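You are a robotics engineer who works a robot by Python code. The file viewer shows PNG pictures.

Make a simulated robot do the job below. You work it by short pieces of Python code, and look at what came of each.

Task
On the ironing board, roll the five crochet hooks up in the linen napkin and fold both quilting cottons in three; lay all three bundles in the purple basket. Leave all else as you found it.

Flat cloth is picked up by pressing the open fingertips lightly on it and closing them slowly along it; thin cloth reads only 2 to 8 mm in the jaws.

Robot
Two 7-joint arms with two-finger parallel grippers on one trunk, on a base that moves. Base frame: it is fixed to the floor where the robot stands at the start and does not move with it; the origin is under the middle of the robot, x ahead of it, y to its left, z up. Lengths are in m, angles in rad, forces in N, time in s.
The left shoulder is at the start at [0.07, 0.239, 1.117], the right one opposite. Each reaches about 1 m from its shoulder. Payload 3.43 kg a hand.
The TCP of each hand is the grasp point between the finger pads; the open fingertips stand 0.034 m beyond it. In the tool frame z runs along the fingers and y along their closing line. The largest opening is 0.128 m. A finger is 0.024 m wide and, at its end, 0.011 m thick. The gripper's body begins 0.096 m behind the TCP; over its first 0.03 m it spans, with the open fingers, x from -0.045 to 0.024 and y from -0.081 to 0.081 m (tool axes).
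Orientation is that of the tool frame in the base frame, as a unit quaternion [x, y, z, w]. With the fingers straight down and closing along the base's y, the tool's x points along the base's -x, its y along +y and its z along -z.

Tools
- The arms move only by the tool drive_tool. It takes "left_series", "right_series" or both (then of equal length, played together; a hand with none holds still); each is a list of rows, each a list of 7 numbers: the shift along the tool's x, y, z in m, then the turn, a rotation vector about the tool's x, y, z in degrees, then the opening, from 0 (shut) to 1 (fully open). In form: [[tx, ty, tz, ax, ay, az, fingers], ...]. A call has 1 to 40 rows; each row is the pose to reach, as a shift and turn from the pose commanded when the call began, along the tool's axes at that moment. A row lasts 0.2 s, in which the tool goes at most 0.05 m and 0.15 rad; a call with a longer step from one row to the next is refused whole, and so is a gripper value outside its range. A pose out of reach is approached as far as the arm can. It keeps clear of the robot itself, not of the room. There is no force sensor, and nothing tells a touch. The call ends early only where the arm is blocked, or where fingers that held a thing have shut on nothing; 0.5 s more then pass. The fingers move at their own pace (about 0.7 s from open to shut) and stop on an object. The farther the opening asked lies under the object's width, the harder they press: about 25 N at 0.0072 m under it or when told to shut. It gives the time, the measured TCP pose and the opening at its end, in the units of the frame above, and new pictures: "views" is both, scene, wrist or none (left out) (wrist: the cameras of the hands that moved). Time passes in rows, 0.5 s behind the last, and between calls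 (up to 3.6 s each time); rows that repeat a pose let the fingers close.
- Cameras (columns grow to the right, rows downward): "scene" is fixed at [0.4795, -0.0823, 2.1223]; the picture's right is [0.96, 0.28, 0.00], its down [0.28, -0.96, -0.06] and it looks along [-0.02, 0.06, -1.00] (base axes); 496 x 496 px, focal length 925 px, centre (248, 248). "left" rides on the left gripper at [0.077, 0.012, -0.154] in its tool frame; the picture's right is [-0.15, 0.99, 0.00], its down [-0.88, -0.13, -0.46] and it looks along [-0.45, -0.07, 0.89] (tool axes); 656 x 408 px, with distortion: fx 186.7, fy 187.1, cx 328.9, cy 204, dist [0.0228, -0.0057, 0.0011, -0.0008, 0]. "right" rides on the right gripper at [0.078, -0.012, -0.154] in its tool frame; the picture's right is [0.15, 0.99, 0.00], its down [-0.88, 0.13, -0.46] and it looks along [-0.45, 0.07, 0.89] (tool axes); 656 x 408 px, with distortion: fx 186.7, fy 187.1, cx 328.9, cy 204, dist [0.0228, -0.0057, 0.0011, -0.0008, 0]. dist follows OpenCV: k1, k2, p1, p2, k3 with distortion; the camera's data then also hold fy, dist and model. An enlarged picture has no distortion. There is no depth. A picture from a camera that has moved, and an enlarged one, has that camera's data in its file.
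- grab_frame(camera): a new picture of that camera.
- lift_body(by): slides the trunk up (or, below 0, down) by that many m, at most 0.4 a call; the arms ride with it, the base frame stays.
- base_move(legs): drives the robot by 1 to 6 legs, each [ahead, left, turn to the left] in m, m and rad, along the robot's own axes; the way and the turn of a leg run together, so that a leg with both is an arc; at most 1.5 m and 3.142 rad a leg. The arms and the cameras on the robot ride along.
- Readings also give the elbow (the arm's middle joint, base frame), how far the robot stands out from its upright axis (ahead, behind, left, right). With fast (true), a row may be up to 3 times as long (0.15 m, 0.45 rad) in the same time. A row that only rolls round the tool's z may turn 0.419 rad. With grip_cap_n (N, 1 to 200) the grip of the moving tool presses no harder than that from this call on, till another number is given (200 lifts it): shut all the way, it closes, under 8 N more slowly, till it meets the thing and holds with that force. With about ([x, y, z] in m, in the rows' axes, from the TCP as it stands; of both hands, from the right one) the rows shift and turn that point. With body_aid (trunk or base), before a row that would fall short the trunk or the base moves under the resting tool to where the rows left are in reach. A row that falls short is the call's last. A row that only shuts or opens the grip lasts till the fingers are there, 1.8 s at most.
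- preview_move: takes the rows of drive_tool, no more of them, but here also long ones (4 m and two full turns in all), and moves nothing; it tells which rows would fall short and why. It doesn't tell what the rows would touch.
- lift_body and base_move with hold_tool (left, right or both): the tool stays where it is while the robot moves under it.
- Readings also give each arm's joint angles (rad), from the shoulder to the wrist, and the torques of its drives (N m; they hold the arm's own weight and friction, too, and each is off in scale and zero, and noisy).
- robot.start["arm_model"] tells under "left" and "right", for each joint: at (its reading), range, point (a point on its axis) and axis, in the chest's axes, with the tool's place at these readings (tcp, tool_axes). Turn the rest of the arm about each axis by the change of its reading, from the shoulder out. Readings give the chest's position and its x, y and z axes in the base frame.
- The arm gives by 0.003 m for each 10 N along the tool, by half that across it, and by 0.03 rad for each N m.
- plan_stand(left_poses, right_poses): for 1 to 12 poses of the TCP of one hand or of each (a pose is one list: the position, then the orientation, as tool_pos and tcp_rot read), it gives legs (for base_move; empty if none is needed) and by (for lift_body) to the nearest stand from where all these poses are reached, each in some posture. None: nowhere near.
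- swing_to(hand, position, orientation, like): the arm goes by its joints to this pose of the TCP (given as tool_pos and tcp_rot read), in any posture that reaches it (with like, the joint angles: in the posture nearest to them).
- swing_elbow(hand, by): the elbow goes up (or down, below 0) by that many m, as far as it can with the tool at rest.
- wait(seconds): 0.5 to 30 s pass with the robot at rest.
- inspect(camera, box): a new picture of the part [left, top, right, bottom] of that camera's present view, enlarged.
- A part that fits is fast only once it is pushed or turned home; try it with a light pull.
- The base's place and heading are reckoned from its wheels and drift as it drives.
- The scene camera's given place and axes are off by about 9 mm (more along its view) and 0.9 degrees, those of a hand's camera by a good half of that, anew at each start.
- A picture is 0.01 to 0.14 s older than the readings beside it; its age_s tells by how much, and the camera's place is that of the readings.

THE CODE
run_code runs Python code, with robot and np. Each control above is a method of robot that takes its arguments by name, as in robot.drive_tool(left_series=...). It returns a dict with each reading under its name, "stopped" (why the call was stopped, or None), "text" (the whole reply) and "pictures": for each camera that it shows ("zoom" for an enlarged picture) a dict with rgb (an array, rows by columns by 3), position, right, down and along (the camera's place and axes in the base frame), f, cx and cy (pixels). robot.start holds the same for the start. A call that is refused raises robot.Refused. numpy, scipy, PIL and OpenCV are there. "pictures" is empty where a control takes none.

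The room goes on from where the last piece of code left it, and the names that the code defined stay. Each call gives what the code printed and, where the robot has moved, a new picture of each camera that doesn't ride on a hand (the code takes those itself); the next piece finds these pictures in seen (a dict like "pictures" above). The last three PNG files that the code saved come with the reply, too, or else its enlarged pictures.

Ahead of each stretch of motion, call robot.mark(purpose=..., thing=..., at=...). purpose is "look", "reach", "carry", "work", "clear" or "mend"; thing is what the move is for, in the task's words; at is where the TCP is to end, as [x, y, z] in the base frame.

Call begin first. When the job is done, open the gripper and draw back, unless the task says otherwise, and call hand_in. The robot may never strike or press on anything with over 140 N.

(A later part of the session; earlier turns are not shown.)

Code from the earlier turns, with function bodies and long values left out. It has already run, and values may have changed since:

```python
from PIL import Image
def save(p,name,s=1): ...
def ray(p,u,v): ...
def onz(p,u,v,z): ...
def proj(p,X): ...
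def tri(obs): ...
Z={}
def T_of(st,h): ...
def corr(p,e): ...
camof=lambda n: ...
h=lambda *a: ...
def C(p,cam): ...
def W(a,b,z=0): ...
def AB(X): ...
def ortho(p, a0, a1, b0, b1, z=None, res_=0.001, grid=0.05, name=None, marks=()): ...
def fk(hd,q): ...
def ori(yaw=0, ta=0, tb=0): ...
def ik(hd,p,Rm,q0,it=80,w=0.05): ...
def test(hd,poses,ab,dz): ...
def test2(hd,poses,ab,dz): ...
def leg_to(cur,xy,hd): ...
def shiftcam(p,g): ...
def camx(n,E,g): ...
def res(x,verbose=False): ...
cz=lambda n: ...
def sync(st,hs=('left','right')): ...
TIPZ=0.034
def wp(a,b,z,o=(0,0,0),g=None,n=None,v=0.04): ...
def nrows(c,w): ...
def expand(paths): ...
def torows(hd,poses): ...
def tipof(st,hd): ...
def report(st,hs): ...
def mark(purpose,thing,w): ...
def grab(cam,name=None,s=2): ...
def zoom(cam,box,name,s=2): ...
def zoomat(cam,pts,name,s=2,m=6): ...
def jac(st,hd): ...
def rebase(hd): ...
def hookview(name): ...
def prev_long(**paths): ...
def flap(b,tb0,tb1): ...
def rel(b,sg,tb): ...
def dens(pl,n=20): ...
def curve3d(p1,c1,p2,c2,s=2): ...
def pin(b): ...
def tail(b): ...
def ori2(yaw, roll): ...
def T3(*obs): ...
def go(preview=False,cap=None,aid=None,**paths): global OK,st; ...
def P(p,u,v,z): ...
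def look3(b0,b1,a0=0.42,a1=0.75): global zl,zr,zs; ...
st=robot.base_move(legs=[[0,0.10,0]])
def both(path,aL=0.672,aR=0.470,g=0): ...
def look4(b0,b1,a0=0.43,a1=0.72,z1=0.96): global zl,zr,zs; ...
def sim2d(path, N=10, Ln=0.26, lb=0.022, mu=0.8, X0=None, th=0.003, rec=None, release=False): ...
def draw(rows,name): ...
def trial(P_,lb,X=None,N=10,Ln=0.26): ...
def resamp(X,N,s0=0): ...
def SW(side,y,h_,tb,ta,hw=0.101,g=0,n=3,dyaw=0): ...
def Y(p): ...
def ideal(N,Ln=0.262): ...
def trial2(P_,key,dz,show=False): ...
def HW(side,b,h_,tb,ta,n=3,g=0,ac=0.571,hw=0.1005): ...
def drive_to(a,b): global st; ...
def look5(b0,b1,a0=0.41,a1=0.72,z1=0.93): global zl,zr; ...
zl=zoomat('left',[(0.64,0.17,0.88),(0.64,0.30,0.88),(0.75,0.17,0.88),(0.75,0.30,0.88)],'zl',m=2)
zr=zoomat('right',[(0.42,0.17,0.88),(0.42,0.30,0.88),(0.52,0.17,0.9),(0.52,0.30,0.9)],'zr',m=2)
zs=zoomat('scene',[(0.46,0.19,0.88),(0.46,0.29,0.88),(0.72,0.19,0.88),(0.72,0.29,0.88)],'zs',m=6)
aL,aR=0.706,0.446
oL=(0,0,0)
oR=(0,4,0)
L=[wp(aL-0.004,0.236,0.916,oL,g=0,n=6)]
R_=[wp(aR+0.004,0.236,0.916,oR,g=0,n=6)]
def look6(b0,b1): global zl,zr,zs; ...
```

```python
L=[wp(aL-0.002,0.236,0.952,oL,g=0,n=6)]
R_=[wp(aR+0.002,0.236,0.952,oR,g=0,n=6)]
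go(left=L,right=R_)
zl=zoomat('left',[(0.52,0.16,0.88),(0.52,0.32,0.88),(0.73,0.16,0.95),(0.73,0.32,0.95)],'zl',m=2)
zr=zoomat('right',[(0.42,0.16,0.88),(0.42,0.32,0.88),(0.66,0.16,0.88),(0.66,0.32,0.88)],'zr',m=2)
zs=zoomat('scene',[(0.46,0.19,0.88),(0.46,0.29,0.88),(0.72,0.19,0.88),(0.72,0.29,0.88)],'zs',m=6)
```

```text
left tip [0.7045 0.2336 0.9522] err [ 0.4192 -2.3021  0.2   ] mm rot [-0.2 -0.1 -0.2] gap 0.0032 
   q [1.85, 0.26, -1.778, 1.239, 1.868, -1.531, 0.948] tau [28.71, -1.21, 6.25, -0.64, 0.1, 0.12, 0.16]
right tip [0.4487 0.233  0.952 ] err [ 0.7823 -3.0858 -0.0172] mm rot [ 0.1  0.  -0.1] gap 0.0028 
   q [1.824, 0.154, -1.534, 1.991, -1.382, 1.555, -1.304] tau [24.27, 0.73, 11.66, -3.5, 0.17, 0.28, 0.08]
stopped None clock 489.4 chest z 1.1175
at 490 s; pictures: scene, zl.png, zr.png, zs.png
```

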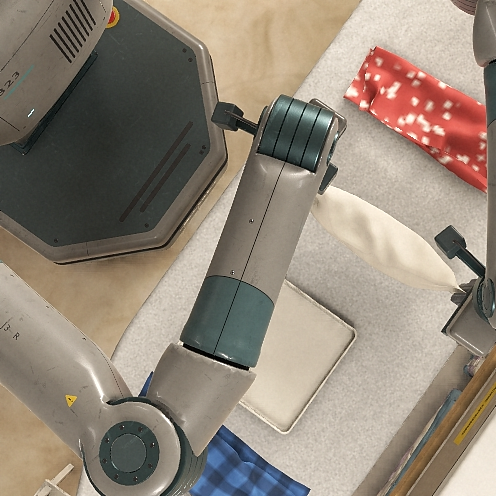

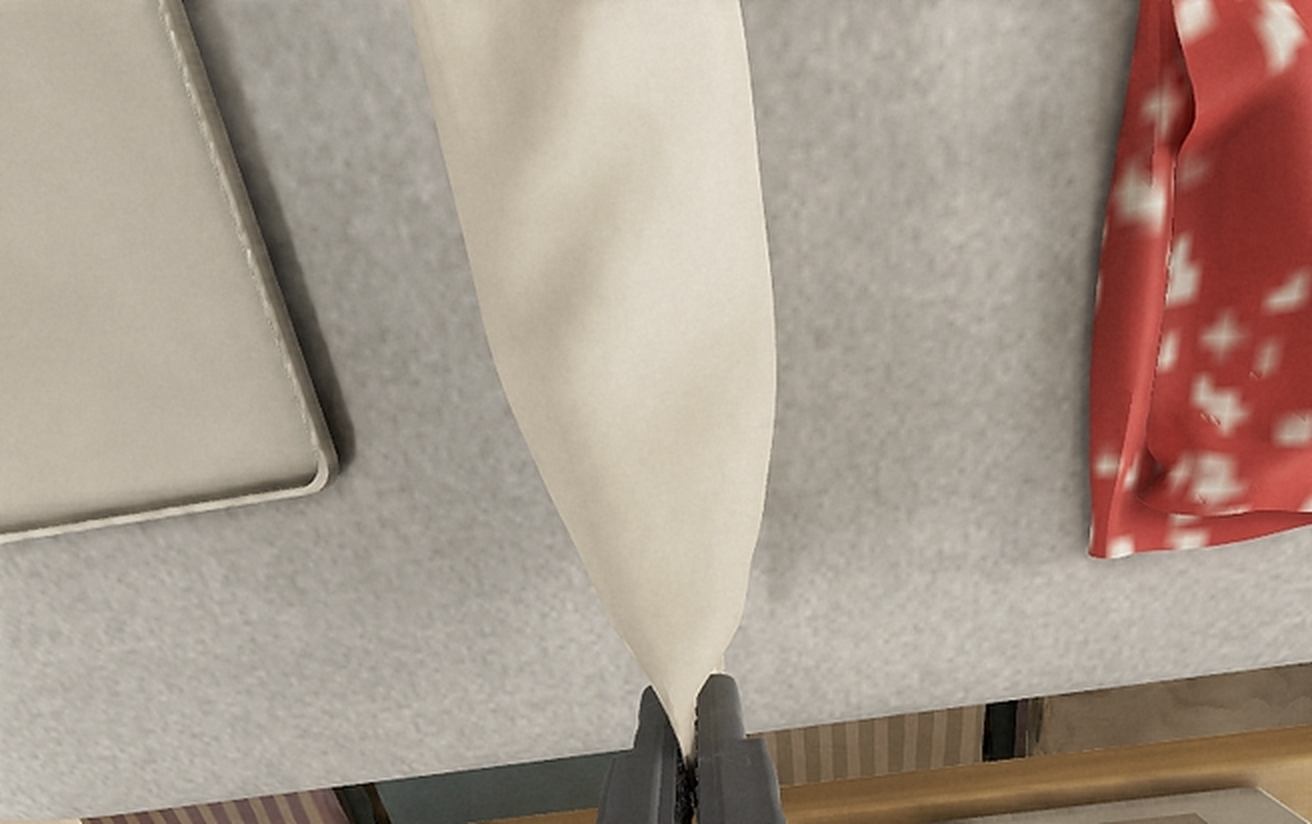

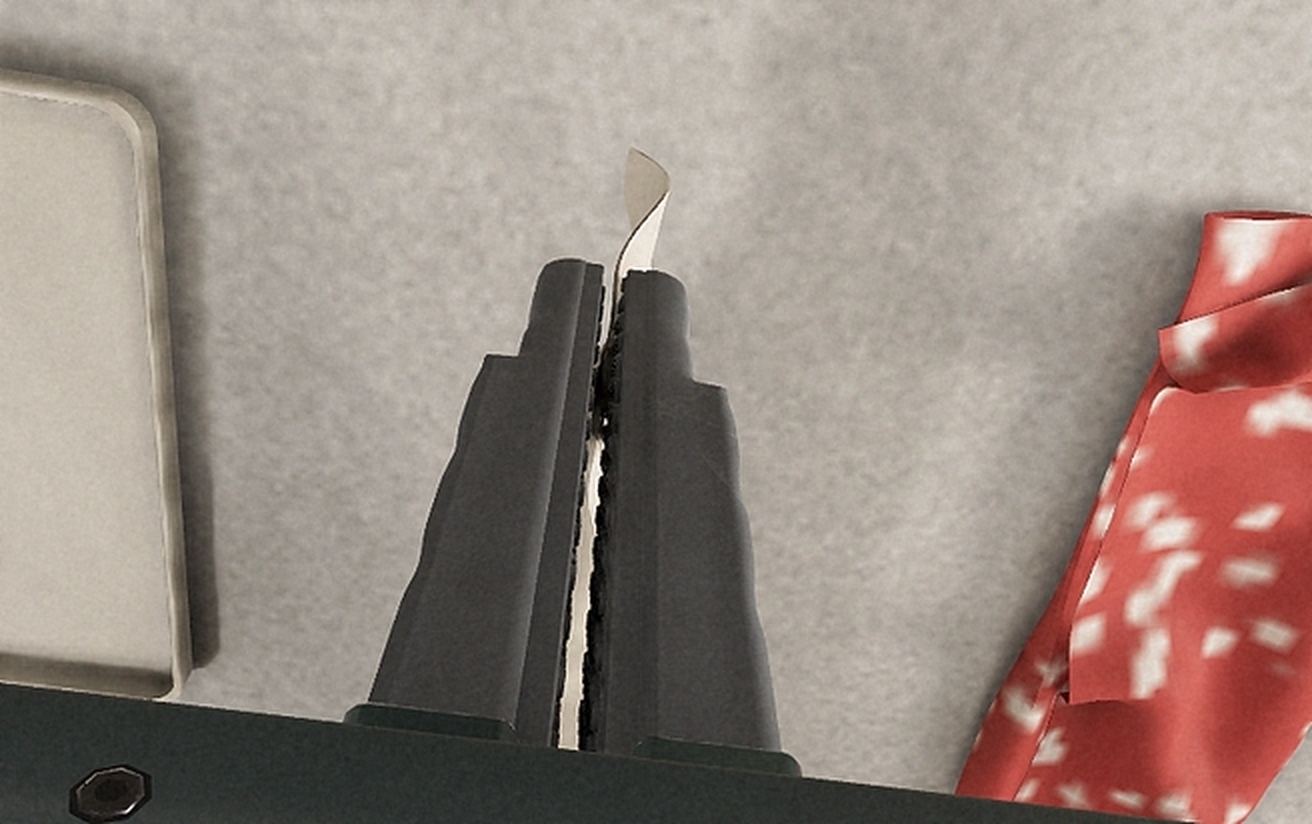

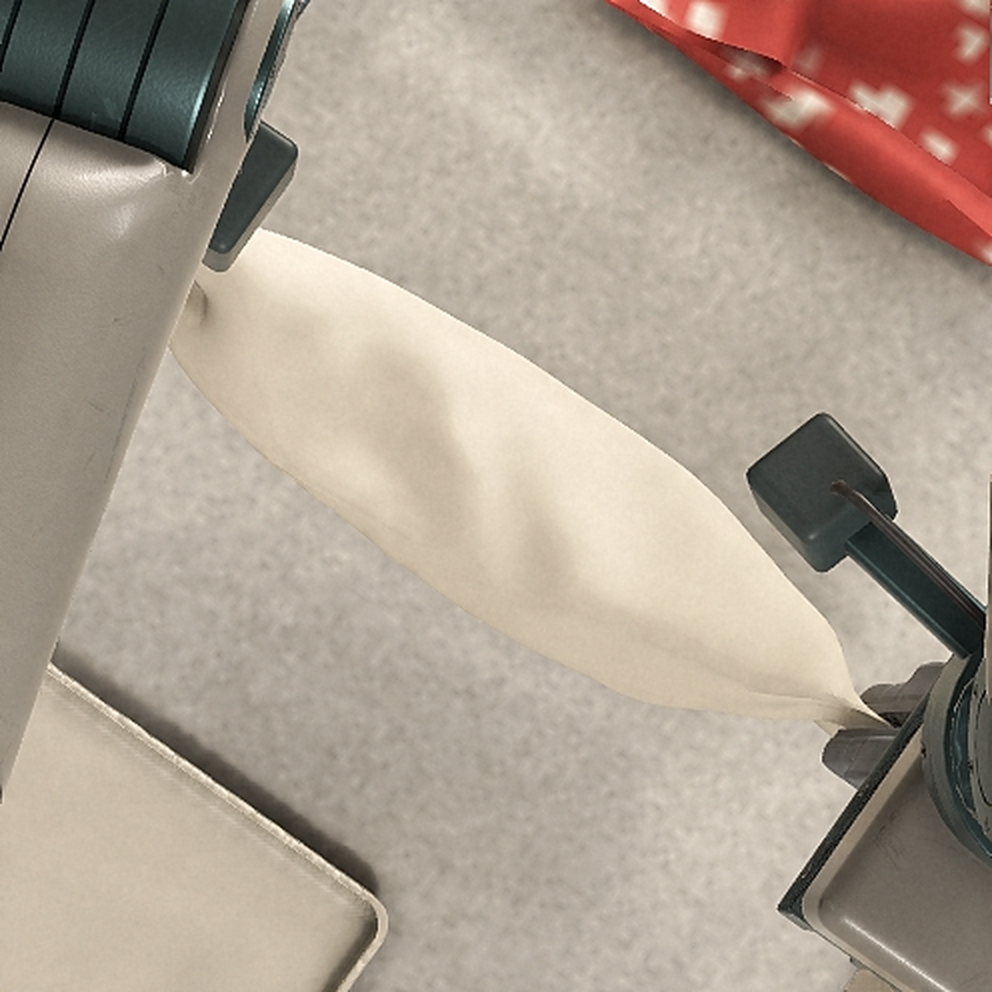

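```python
pth=[(0.205,0.950,3),(0.208,0.930,2),(0.243,0.918,4),(0.266,0.904,3),(0.272,0.888,3)]
L=[wp(aL-0.002,b,z,oL,g=0,n=n) for b,z,n in pth]
R_=[wp(aR+0.002,b,z,oR,g=0,n=n) for b,z,n in pth]
mark('work','linen napkin roll',L[-1])
go(left=L,right=R_)
look6(0.19,0.34)
```

```text
left tip [0.7041 0.2693 0.8886] err [ 0.0483 -2.5917  0.6   ] mm rot [-0.2  0.  -0.2] gap 0.0034 
   q [1.775, 0.339, -1.81, 1.319, 1.798, -1.45, 0.946] tau [28.55, -1.13, 5.66, -0.77, 0.02, 0.16, 0.11]
right tip [0.4484 0.2697 0.889 ] err [ 0.344  -2.3336  0.9828] mm rot [ 0.  -0.1 -0.1] gap 0.0028 
   q [1.737, 0.061, -1.614, 1.944, -1.501, 1.501, -1.267] tau [23.45, 0.83, 11.19, -2.46, 0.32, 0.29, 0.09]
stopped None clock 494.2 chest z 1.1165
at 500 s; pictures: scene, zl.png, zr.png, zs.png
```

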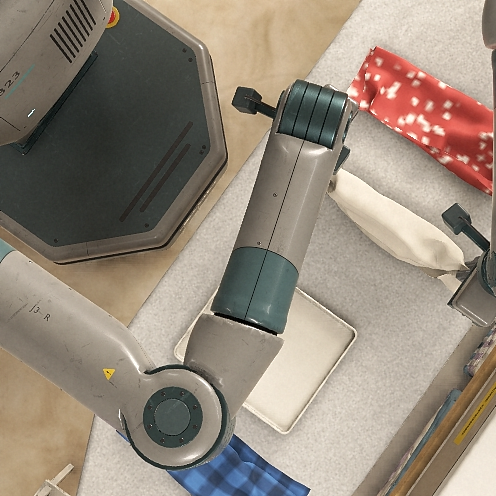

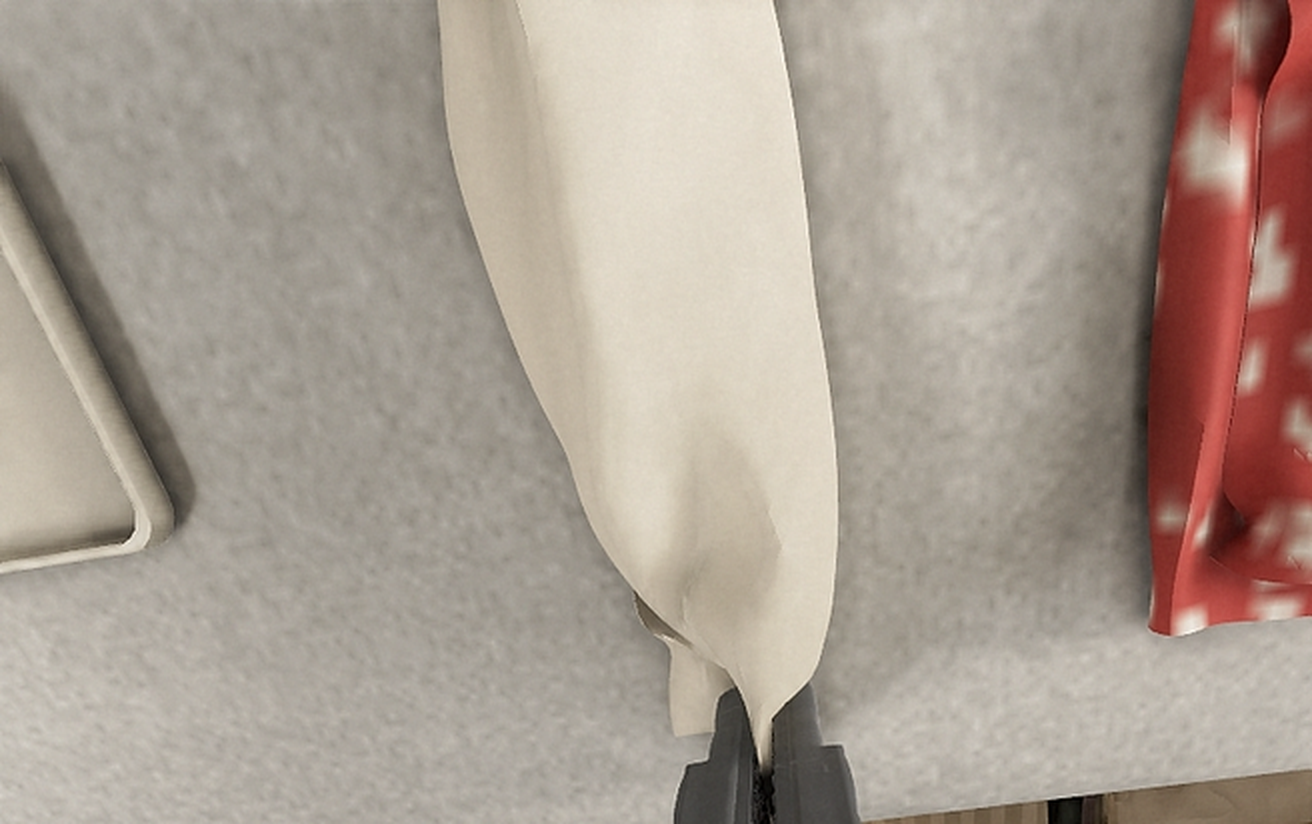

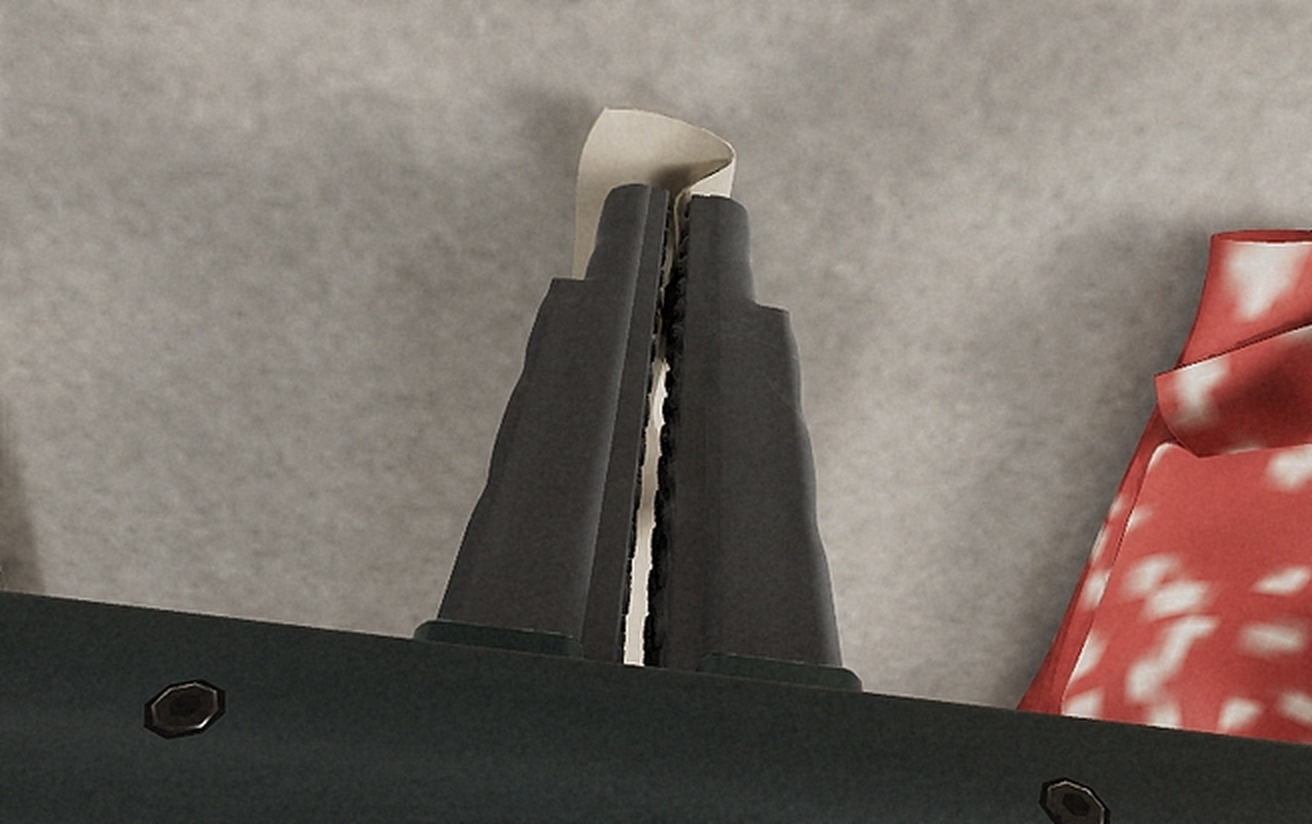

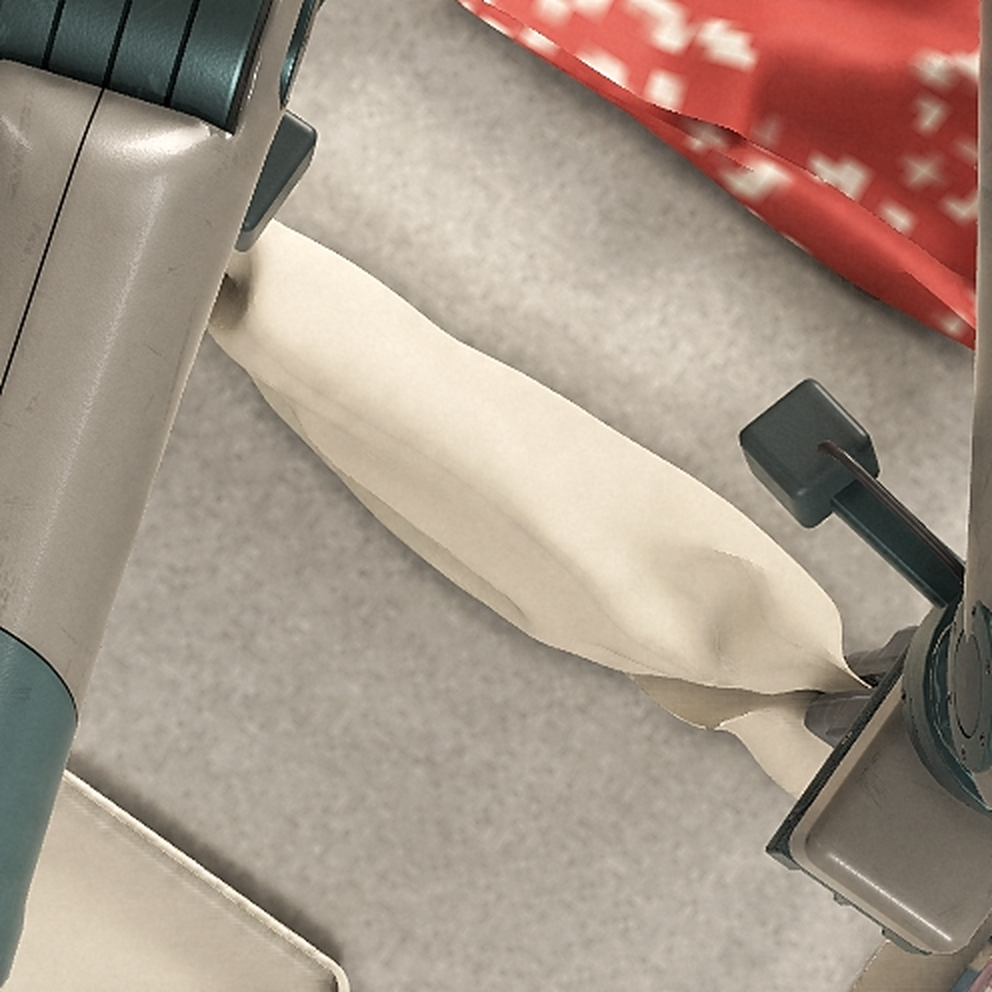

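```python
L=[wp(aL-0.002,0.270,0.892,oL,g=0.035,n=4),wp(aL,0.266,0.93,oL,g=0.075,n=3)]
R_=[wp(aR+0.002,0.270,0.892,oR,g=0.035,n=4),wp(aR-0.002,0.268,0.93,oR,g=0.075,n=3)]
mark('clear','linen napkin roll',L[-1])
go(left=L,right=R_)
zl=zoomat('left',[(0.60,0.21,0.88),(0.60,0.32,0.88),(0.74,0.21,0.88),(0.74,0.32,0.88)],'zl',m=2)
zr=zoomat('right',[(0.41,0.21,0.88),(0.41,0.32,0.88),(0.55,0.21,0.88),(0.55,0.32,0.88)],'zr',m=2)
zs=zoomat('scene',[(0.46,0.21,0.88),(0.46,0.31,0.88),(0.72,0.21,0.88),(0.72,0.31,0.88)],'zs',m=6)
```

```text
left tip [0.706  0.2634 0.9301] err [-0.0717 -2.5074  0.1   ] mm rot [-0.2  0.  -0.2] gap 0.0752 
   q [1.829, 0.319, -1.799, 1.285, 1.845, -1.499, 0.929] tau [28.21, -0.58, 6.07, -0.51, 0.03, 0.09, 0.14]
right tip [0.4445 0.2649 0.9303] err [ 0.5856 -3.1455  0.2828] mm rot [0.  0.1 0. ] gap 0.0746 
   q [1.792, 0.075, -1.557, 1.944, -1.426, 1.539, -1.276] tau [25.29, 0.77, 12.15, -3.57, 0.25, 0.35, 0.05]
stopped None clock 502.2 chest z 1.1178
at 503 s; pictures: scene, zl.png, zr.png, zs.png
```

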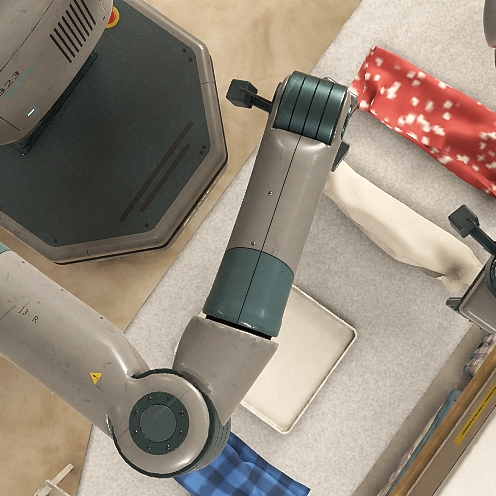

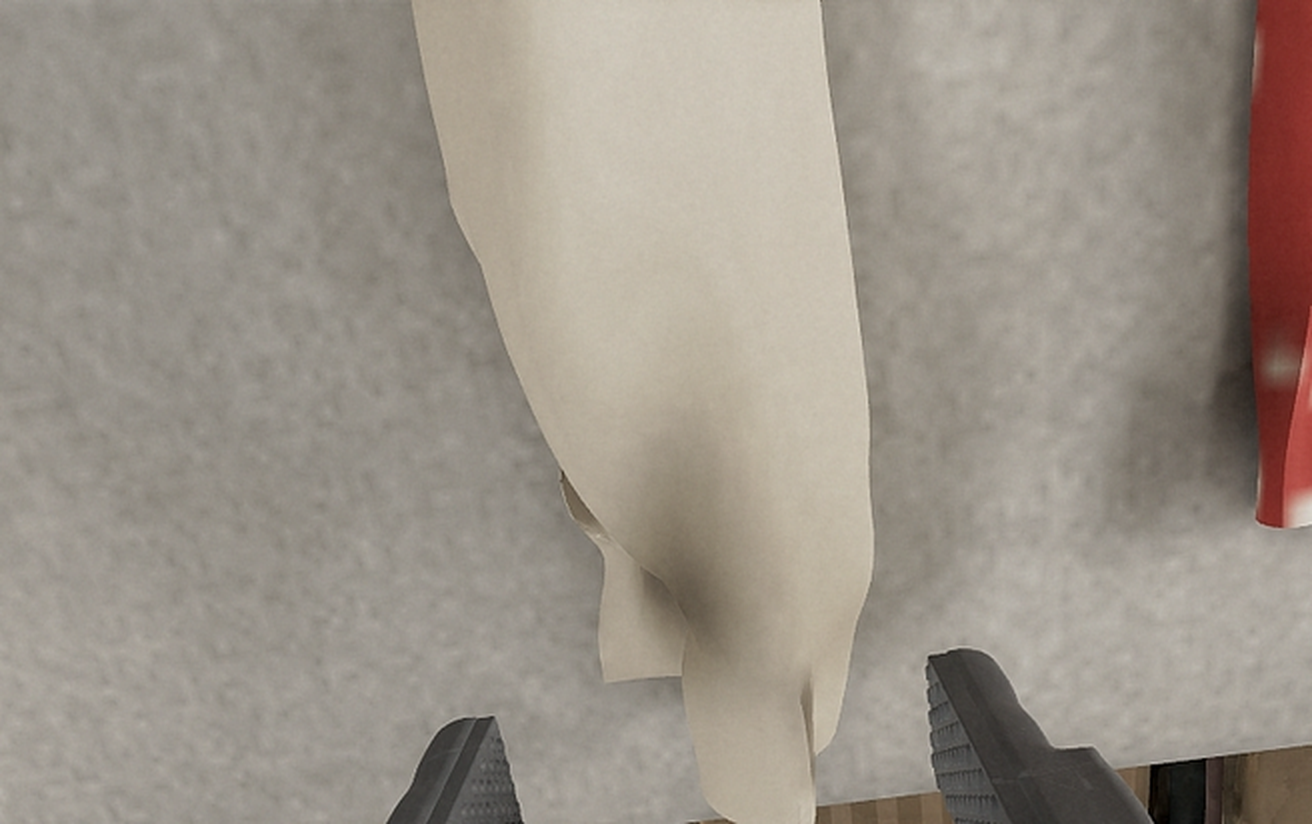

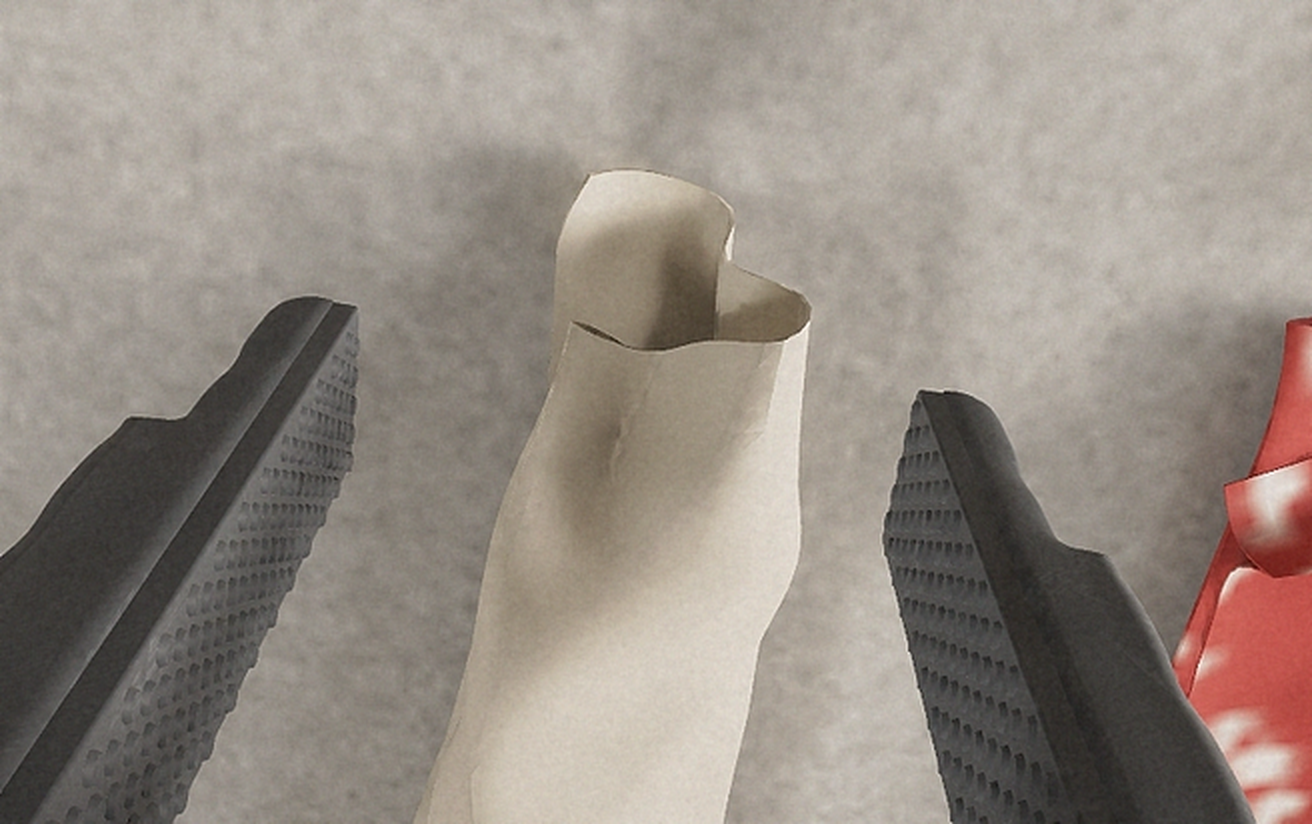

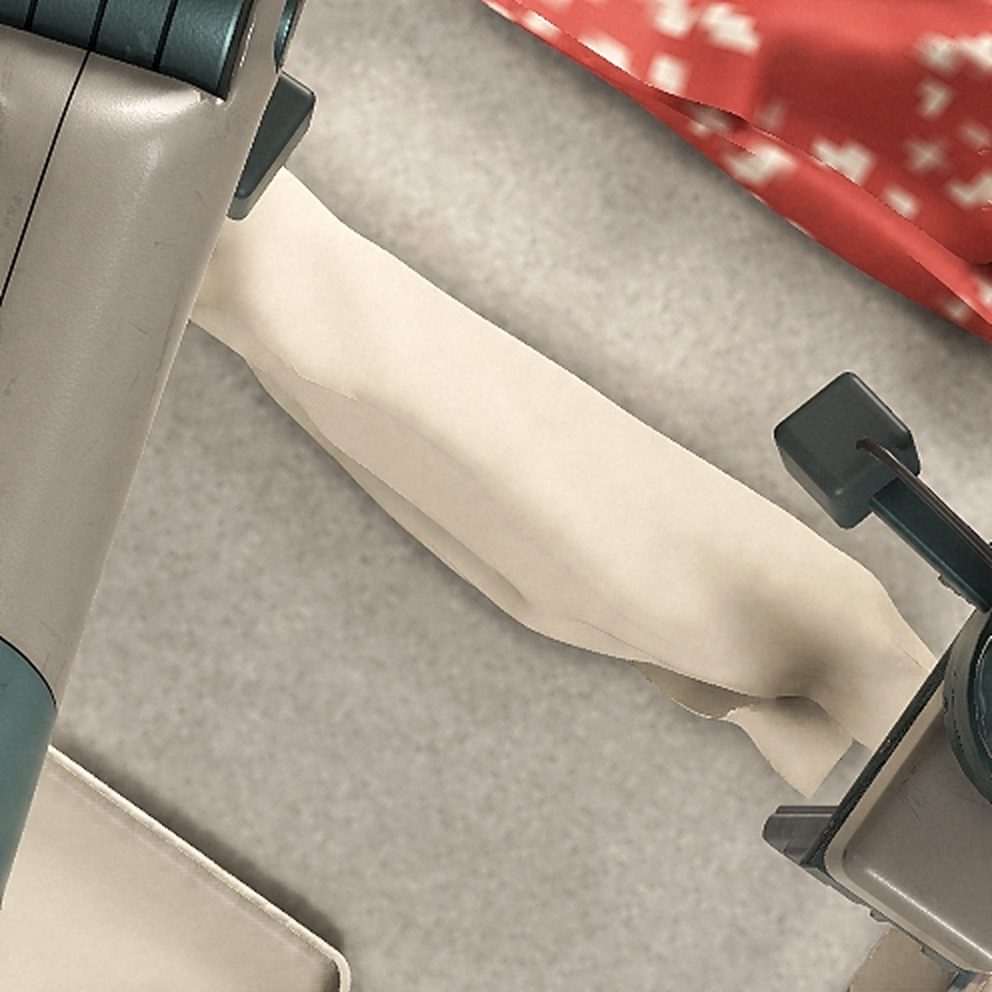

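```python
print('near',P(zr,590,175,0.881),P(zr,735,215,0.885),P(zr,573,322,0.895),P(zr,808,315,0.895))
print('far',P(zl,604,682,0.88),P(zl,685,680,0.895),P(zl,832,735,0.89),P(zl,872,560,0.89),P(zl,740,822,0.895))
ims=[]
for k,cam in (('R','right'),('r1_basket','right')):
    ims.append(ortho(C(Z[k],cam),-0.6,0.8,-1.6,0.2,0.0,0.003,0.2))
pr=grab('right'); ims.append(ortho(pr,-0.6,0.8,-1.6,0.2,0.0,0.003,0.2))
ims.append(ortho(grab('scene'),-0.6,0.8,-1.6,0.2,0.0,0.003,0.2))
im=Image.new('RGB',(1200,934))
for i,m in enumerate(ims): im.paste(m,(600*(i%2),467*(i//2)))
im.save('a.png'); save(Z['l_back'],'b.png',2)
print(robot.start['pictures'].keys())
save(robot.start['pictures']['right'],'c.png',2)
```

```text
near [0.4267 0.2539 0.881 ] [0.4283 0.2774 0.885 ] [0.446  0.2545 0.895 ] [0.4391 0.2906 0.895 ]
far [0.7103 0.2377 0.88  ] [0.7069 0.2567 0.895 ] [0.7259 0.2856 0.89  ] [0.6891 0.2974 0.89  ] [0.7414 0.2633 0.895 ]
dict_keys(['scene', 'right', 'left'])
at 503 s; pictures: a.png, b.png, c.png
```

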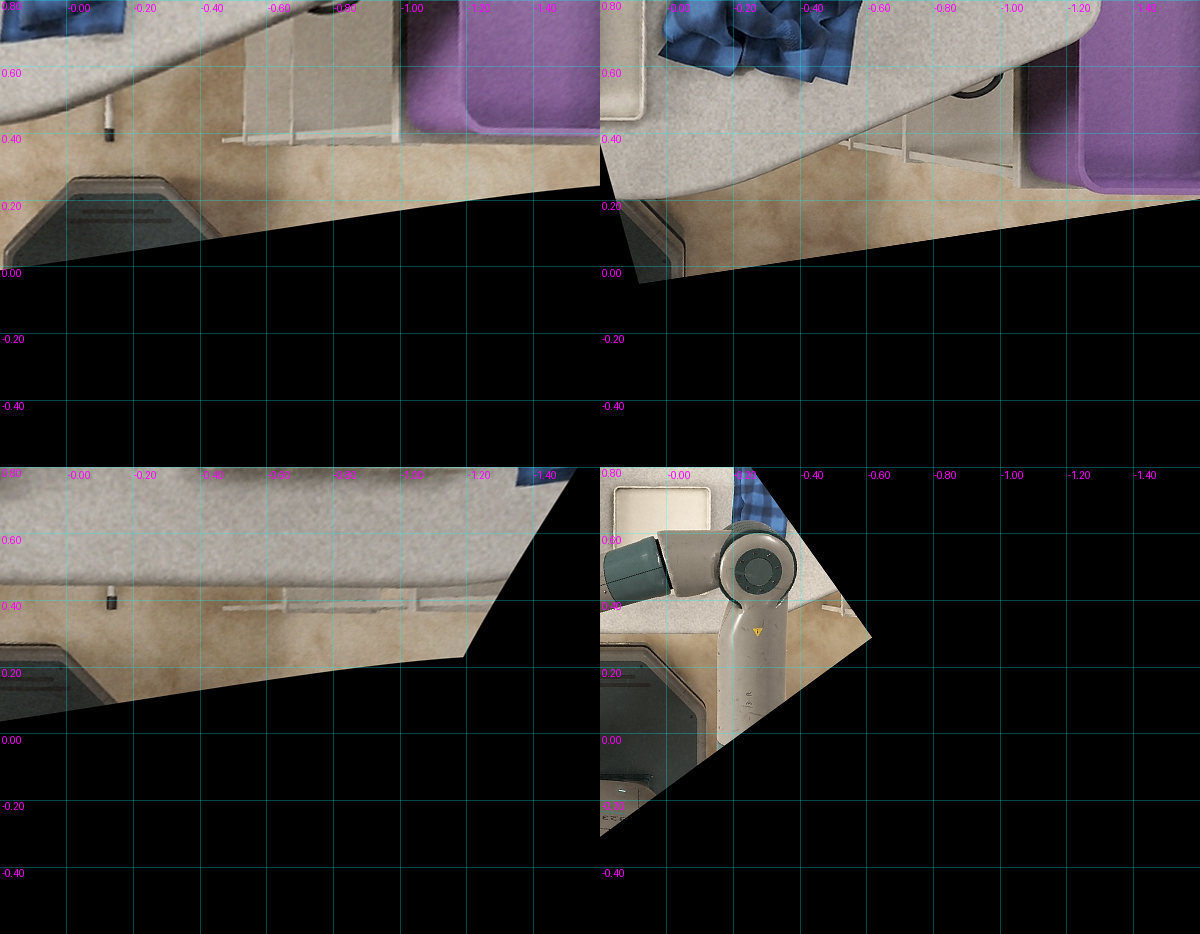

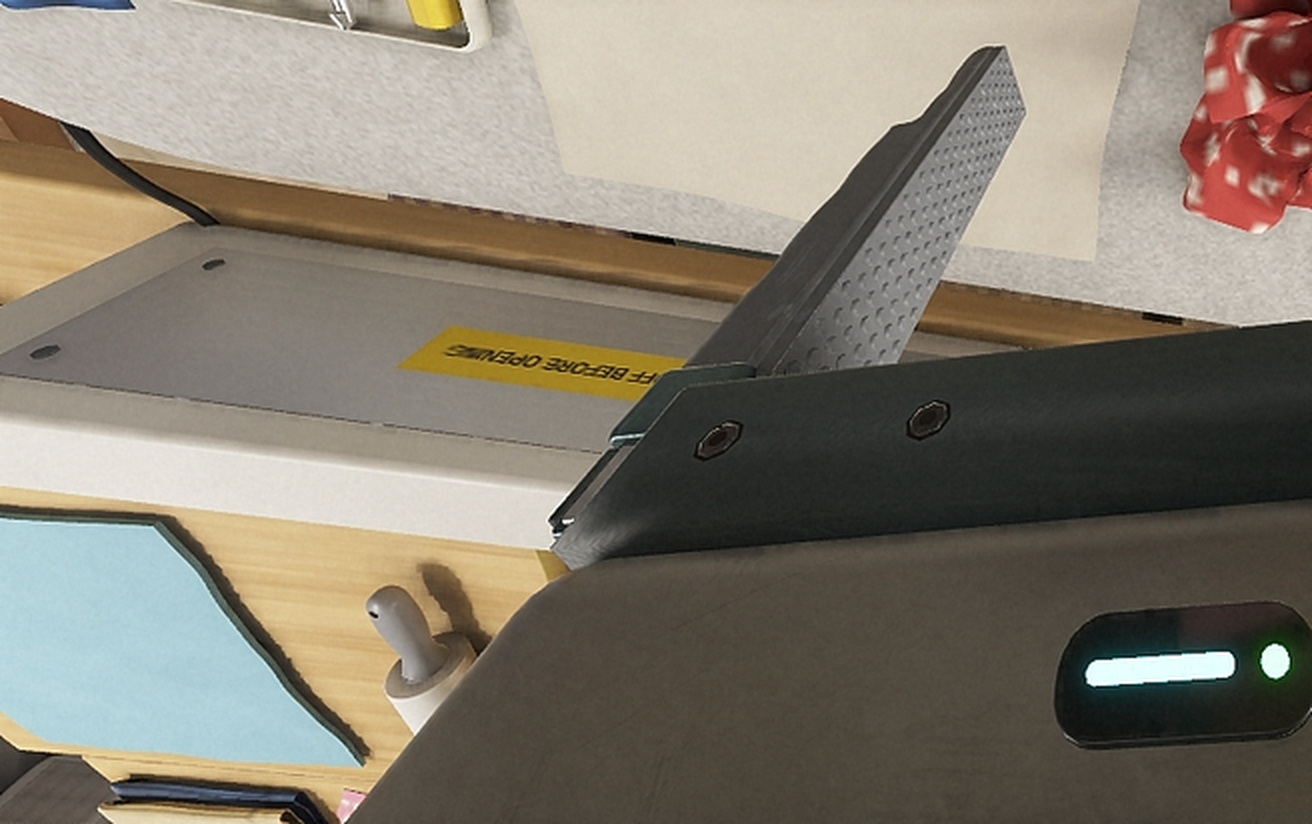

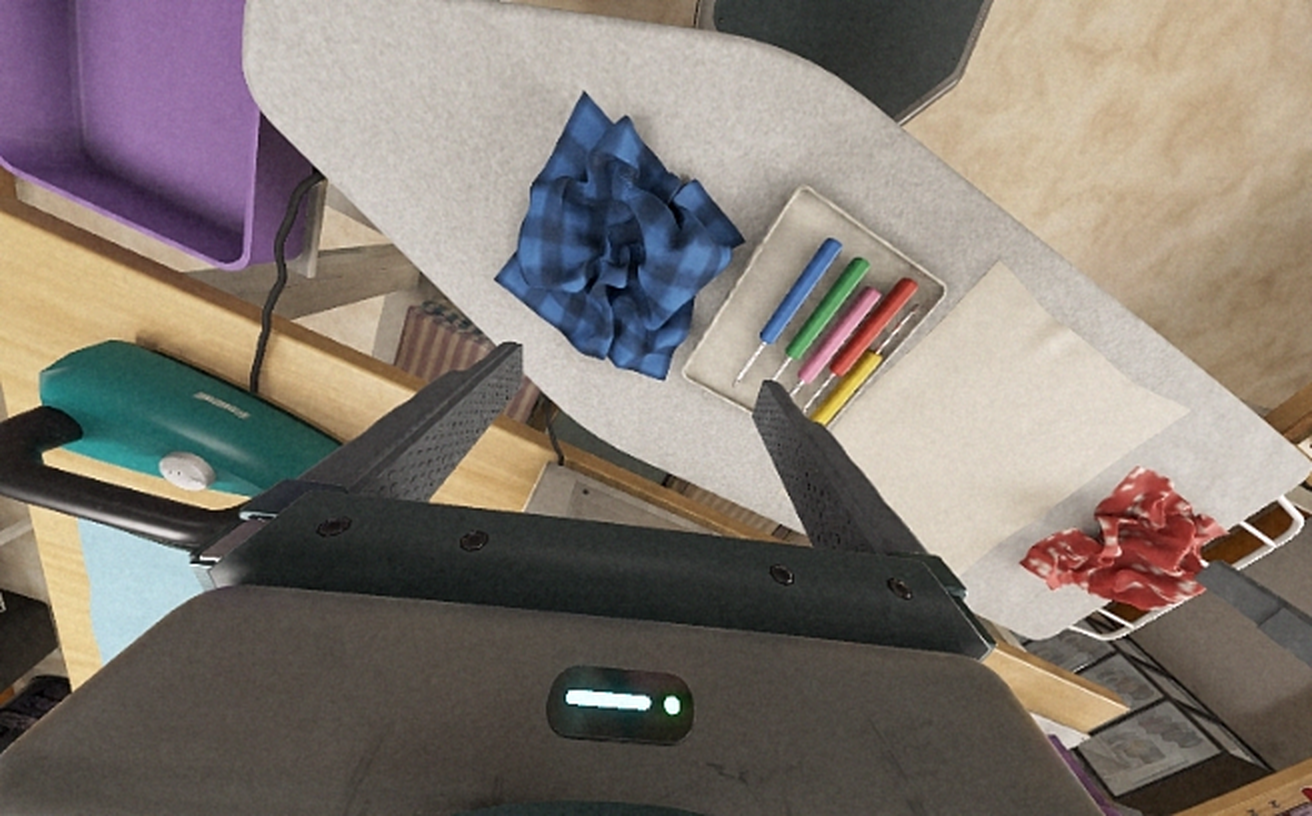

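```python
pl=grab('left'); p0,R0_=T_of(st,'left')
def fake(a,b,z,o):
    w=wp(a,b,z,o); p1=w['tip']-w['R'][:,2]*TIPZ; M=w['R']@R0_.T; q=dict(pl)
    q['position']=p1+M@(np.array(pl['position'])-p0)
    for k in ('right','down','along'): q[k]=M@np.array(pl[k])
    return q
q=fake(0.664,-0.085,1.155,(-90,0,-10))
for uv in [(170,214),(267,214),(267,275),(200,275),(140,275),(140,248),(270,268)]: print(uv,AB(onz(q,*uv,0.0)).round(2))
for k in ('lay_l','red_l'):
    print(k,Z[k]['rgb'].shape)
im=Image.new('RGB',(1200,467))
for i,k in enumerate(('lay_l','lay_r')): im.paste(ortho(Z[k],-1.0,0.4,-1.4,0.4,0.0,0.003,0.2),(600*i,0))
im.save('a.png')
```

```text
(170, 214) [-0.87 -0.85  0.  ]
(267, 214) [-0.02 -0.99  0.  ]
(267, 275) [-0.36 -1.92  0.  ]
(200, 275) [-1.13 -1.77  0.  ]
(140, 275) [-1.79 -1.64  0.  ]
(140, 248) [-1.44 -1.21  0.  ]
(270, 268) [-0.27 -1.79  0.  ]
lay_l (412, 656, 3)
red_l (412, 656, 3)
at 503 s; pictures: a.png
```

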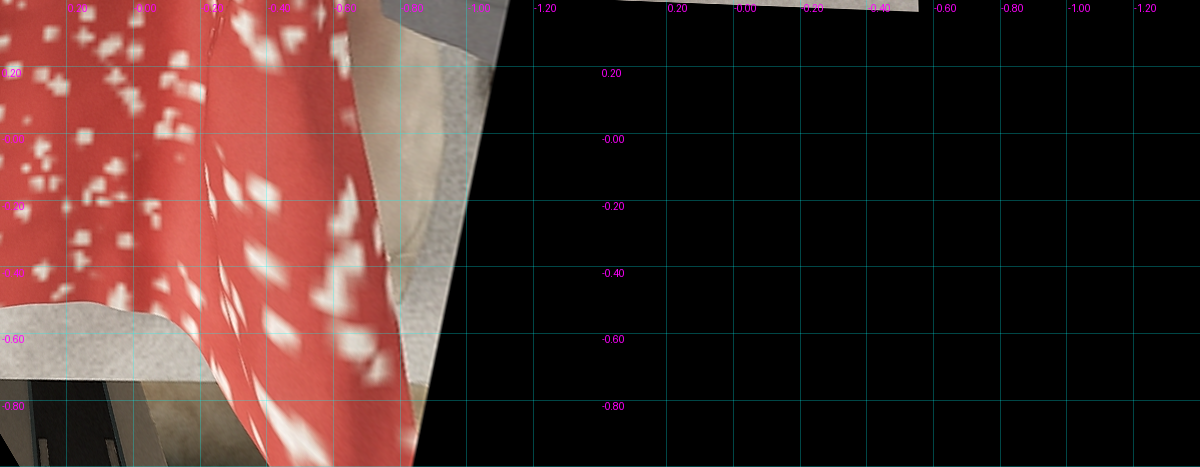

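```python
rebase('left'); rebase('right')
aL,aR=0.705,0.447
L=[wp(aL,0.267,0.90,oL,g=0.072,n=2),wp(aL,0.267,0.8803,oL,g=0.072,n=3),wp(aL,0.268,0.8808,oL,g=0.0,n=9),wp(aL,0.268,0.8808,oL,g=0.0,n=1)]
R_=[wp(aR,0.271,0.90,oR,g=0.06,n=2),wp(aR,0.271,0.8808,oR,g=0.06,n=3),wp(aR,0.269,0.8812,oR,g=0.0,n=9),wp(aR,0.269,0.8812,oR,g=0.0,n=1)]
mark('reach','linen napkin roll',L[-1])
go(left=L,right=R_,cap=200)
if OK and min(st['left_finger_gap'],st['right_finger_gap'])>0.0015:
    mark('carry','linen napkin roll',wp(0.70,-0.645,0.765,oL))
    go(left=[wp(aL-0.003,0.262,0.92,oL,g=0,n=4),wp(aL-0.003,0.235,0.975,oL,g=0,n=5)],right=[wp(aR+0.002,0.262,0.92,oR,g=0,n=4),wp(aR+0.002,0.235,0.975,oR,g=0,n=5)])
zl=zoomat('left',[(0.52,0.17,0.88),(0.52,0.33,0.88),(0.73,0.17,0.97),(0.73,0.33,0.97)],'zl',m=2)
zr=zoomat('right',[(0.42,0.17,0.88),(0.42,0.33,0.88),(0.66,0.17,0.88),(0.66,0.33,0.88)],'zr',m=2)
zs=zoomat('scene',[(0.46,0.2,0.88),(0.46,0.31,0.88),(0.72,0.2,0.88),(0.72,0.31,0.88)],'zs',m=6)
```

```text
left tip [0.7048 0.268  0.8816] err [-0.102  -0.3028  0.8   ] mm rot [ 0.5 -0.1  0.2] gap 0.0086 
   q [1.765, 0.328, -1.817, 1.309, 1.789, -1.45, 0.955] tau [28.29, -1.16, 6.15, -0.65, -0.11, 0.16, 0.05]
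right tip [0.4469 0.2697 0.8824] err [-0.2362  0.6122  1.1828] mm rot [ 0.1 -0.2 -0.1] gap 0.0065 
   q [1.735, 0.061, -1.632, 1.951, -1.511, 1.482, -1.26] tau [23.58, 0.84, 10.69, -2.48, 0.24, 0.51, 0.1]
stopped None clock 517.4 chest z 1.1171
left tip [0.7022 0.2347 0.9749] err [ 0.2092 -0.5236 -0.1   ] mm rot [ 0.5 -0.1  0.2] gap 0.0082 
   q [1.876, 0.253, -1.761, 1.223, 1.878, -1.574, 0.951] tau [29.29, -1.11, 6.43, -1.14, 0.21, 0.02, 0.02]
right tip [0.4487 0.2347 0.9746] err [-0.3067 -0.4119 -0.4172] mm rot [ 0.1 -0.1  0. ] gap 0.003 
   q [1.855, 0.15, -1.504, 1.969, -1.342, 1.578, -1.318] tau [24.75, 1.22, 11.86, -4.02, 0.28, 0.39, -0.02]
stopped None clock 520.1 chest z 1.1173
at 520 s; pictures: scene, zl.png, zr.png, zs.png
```

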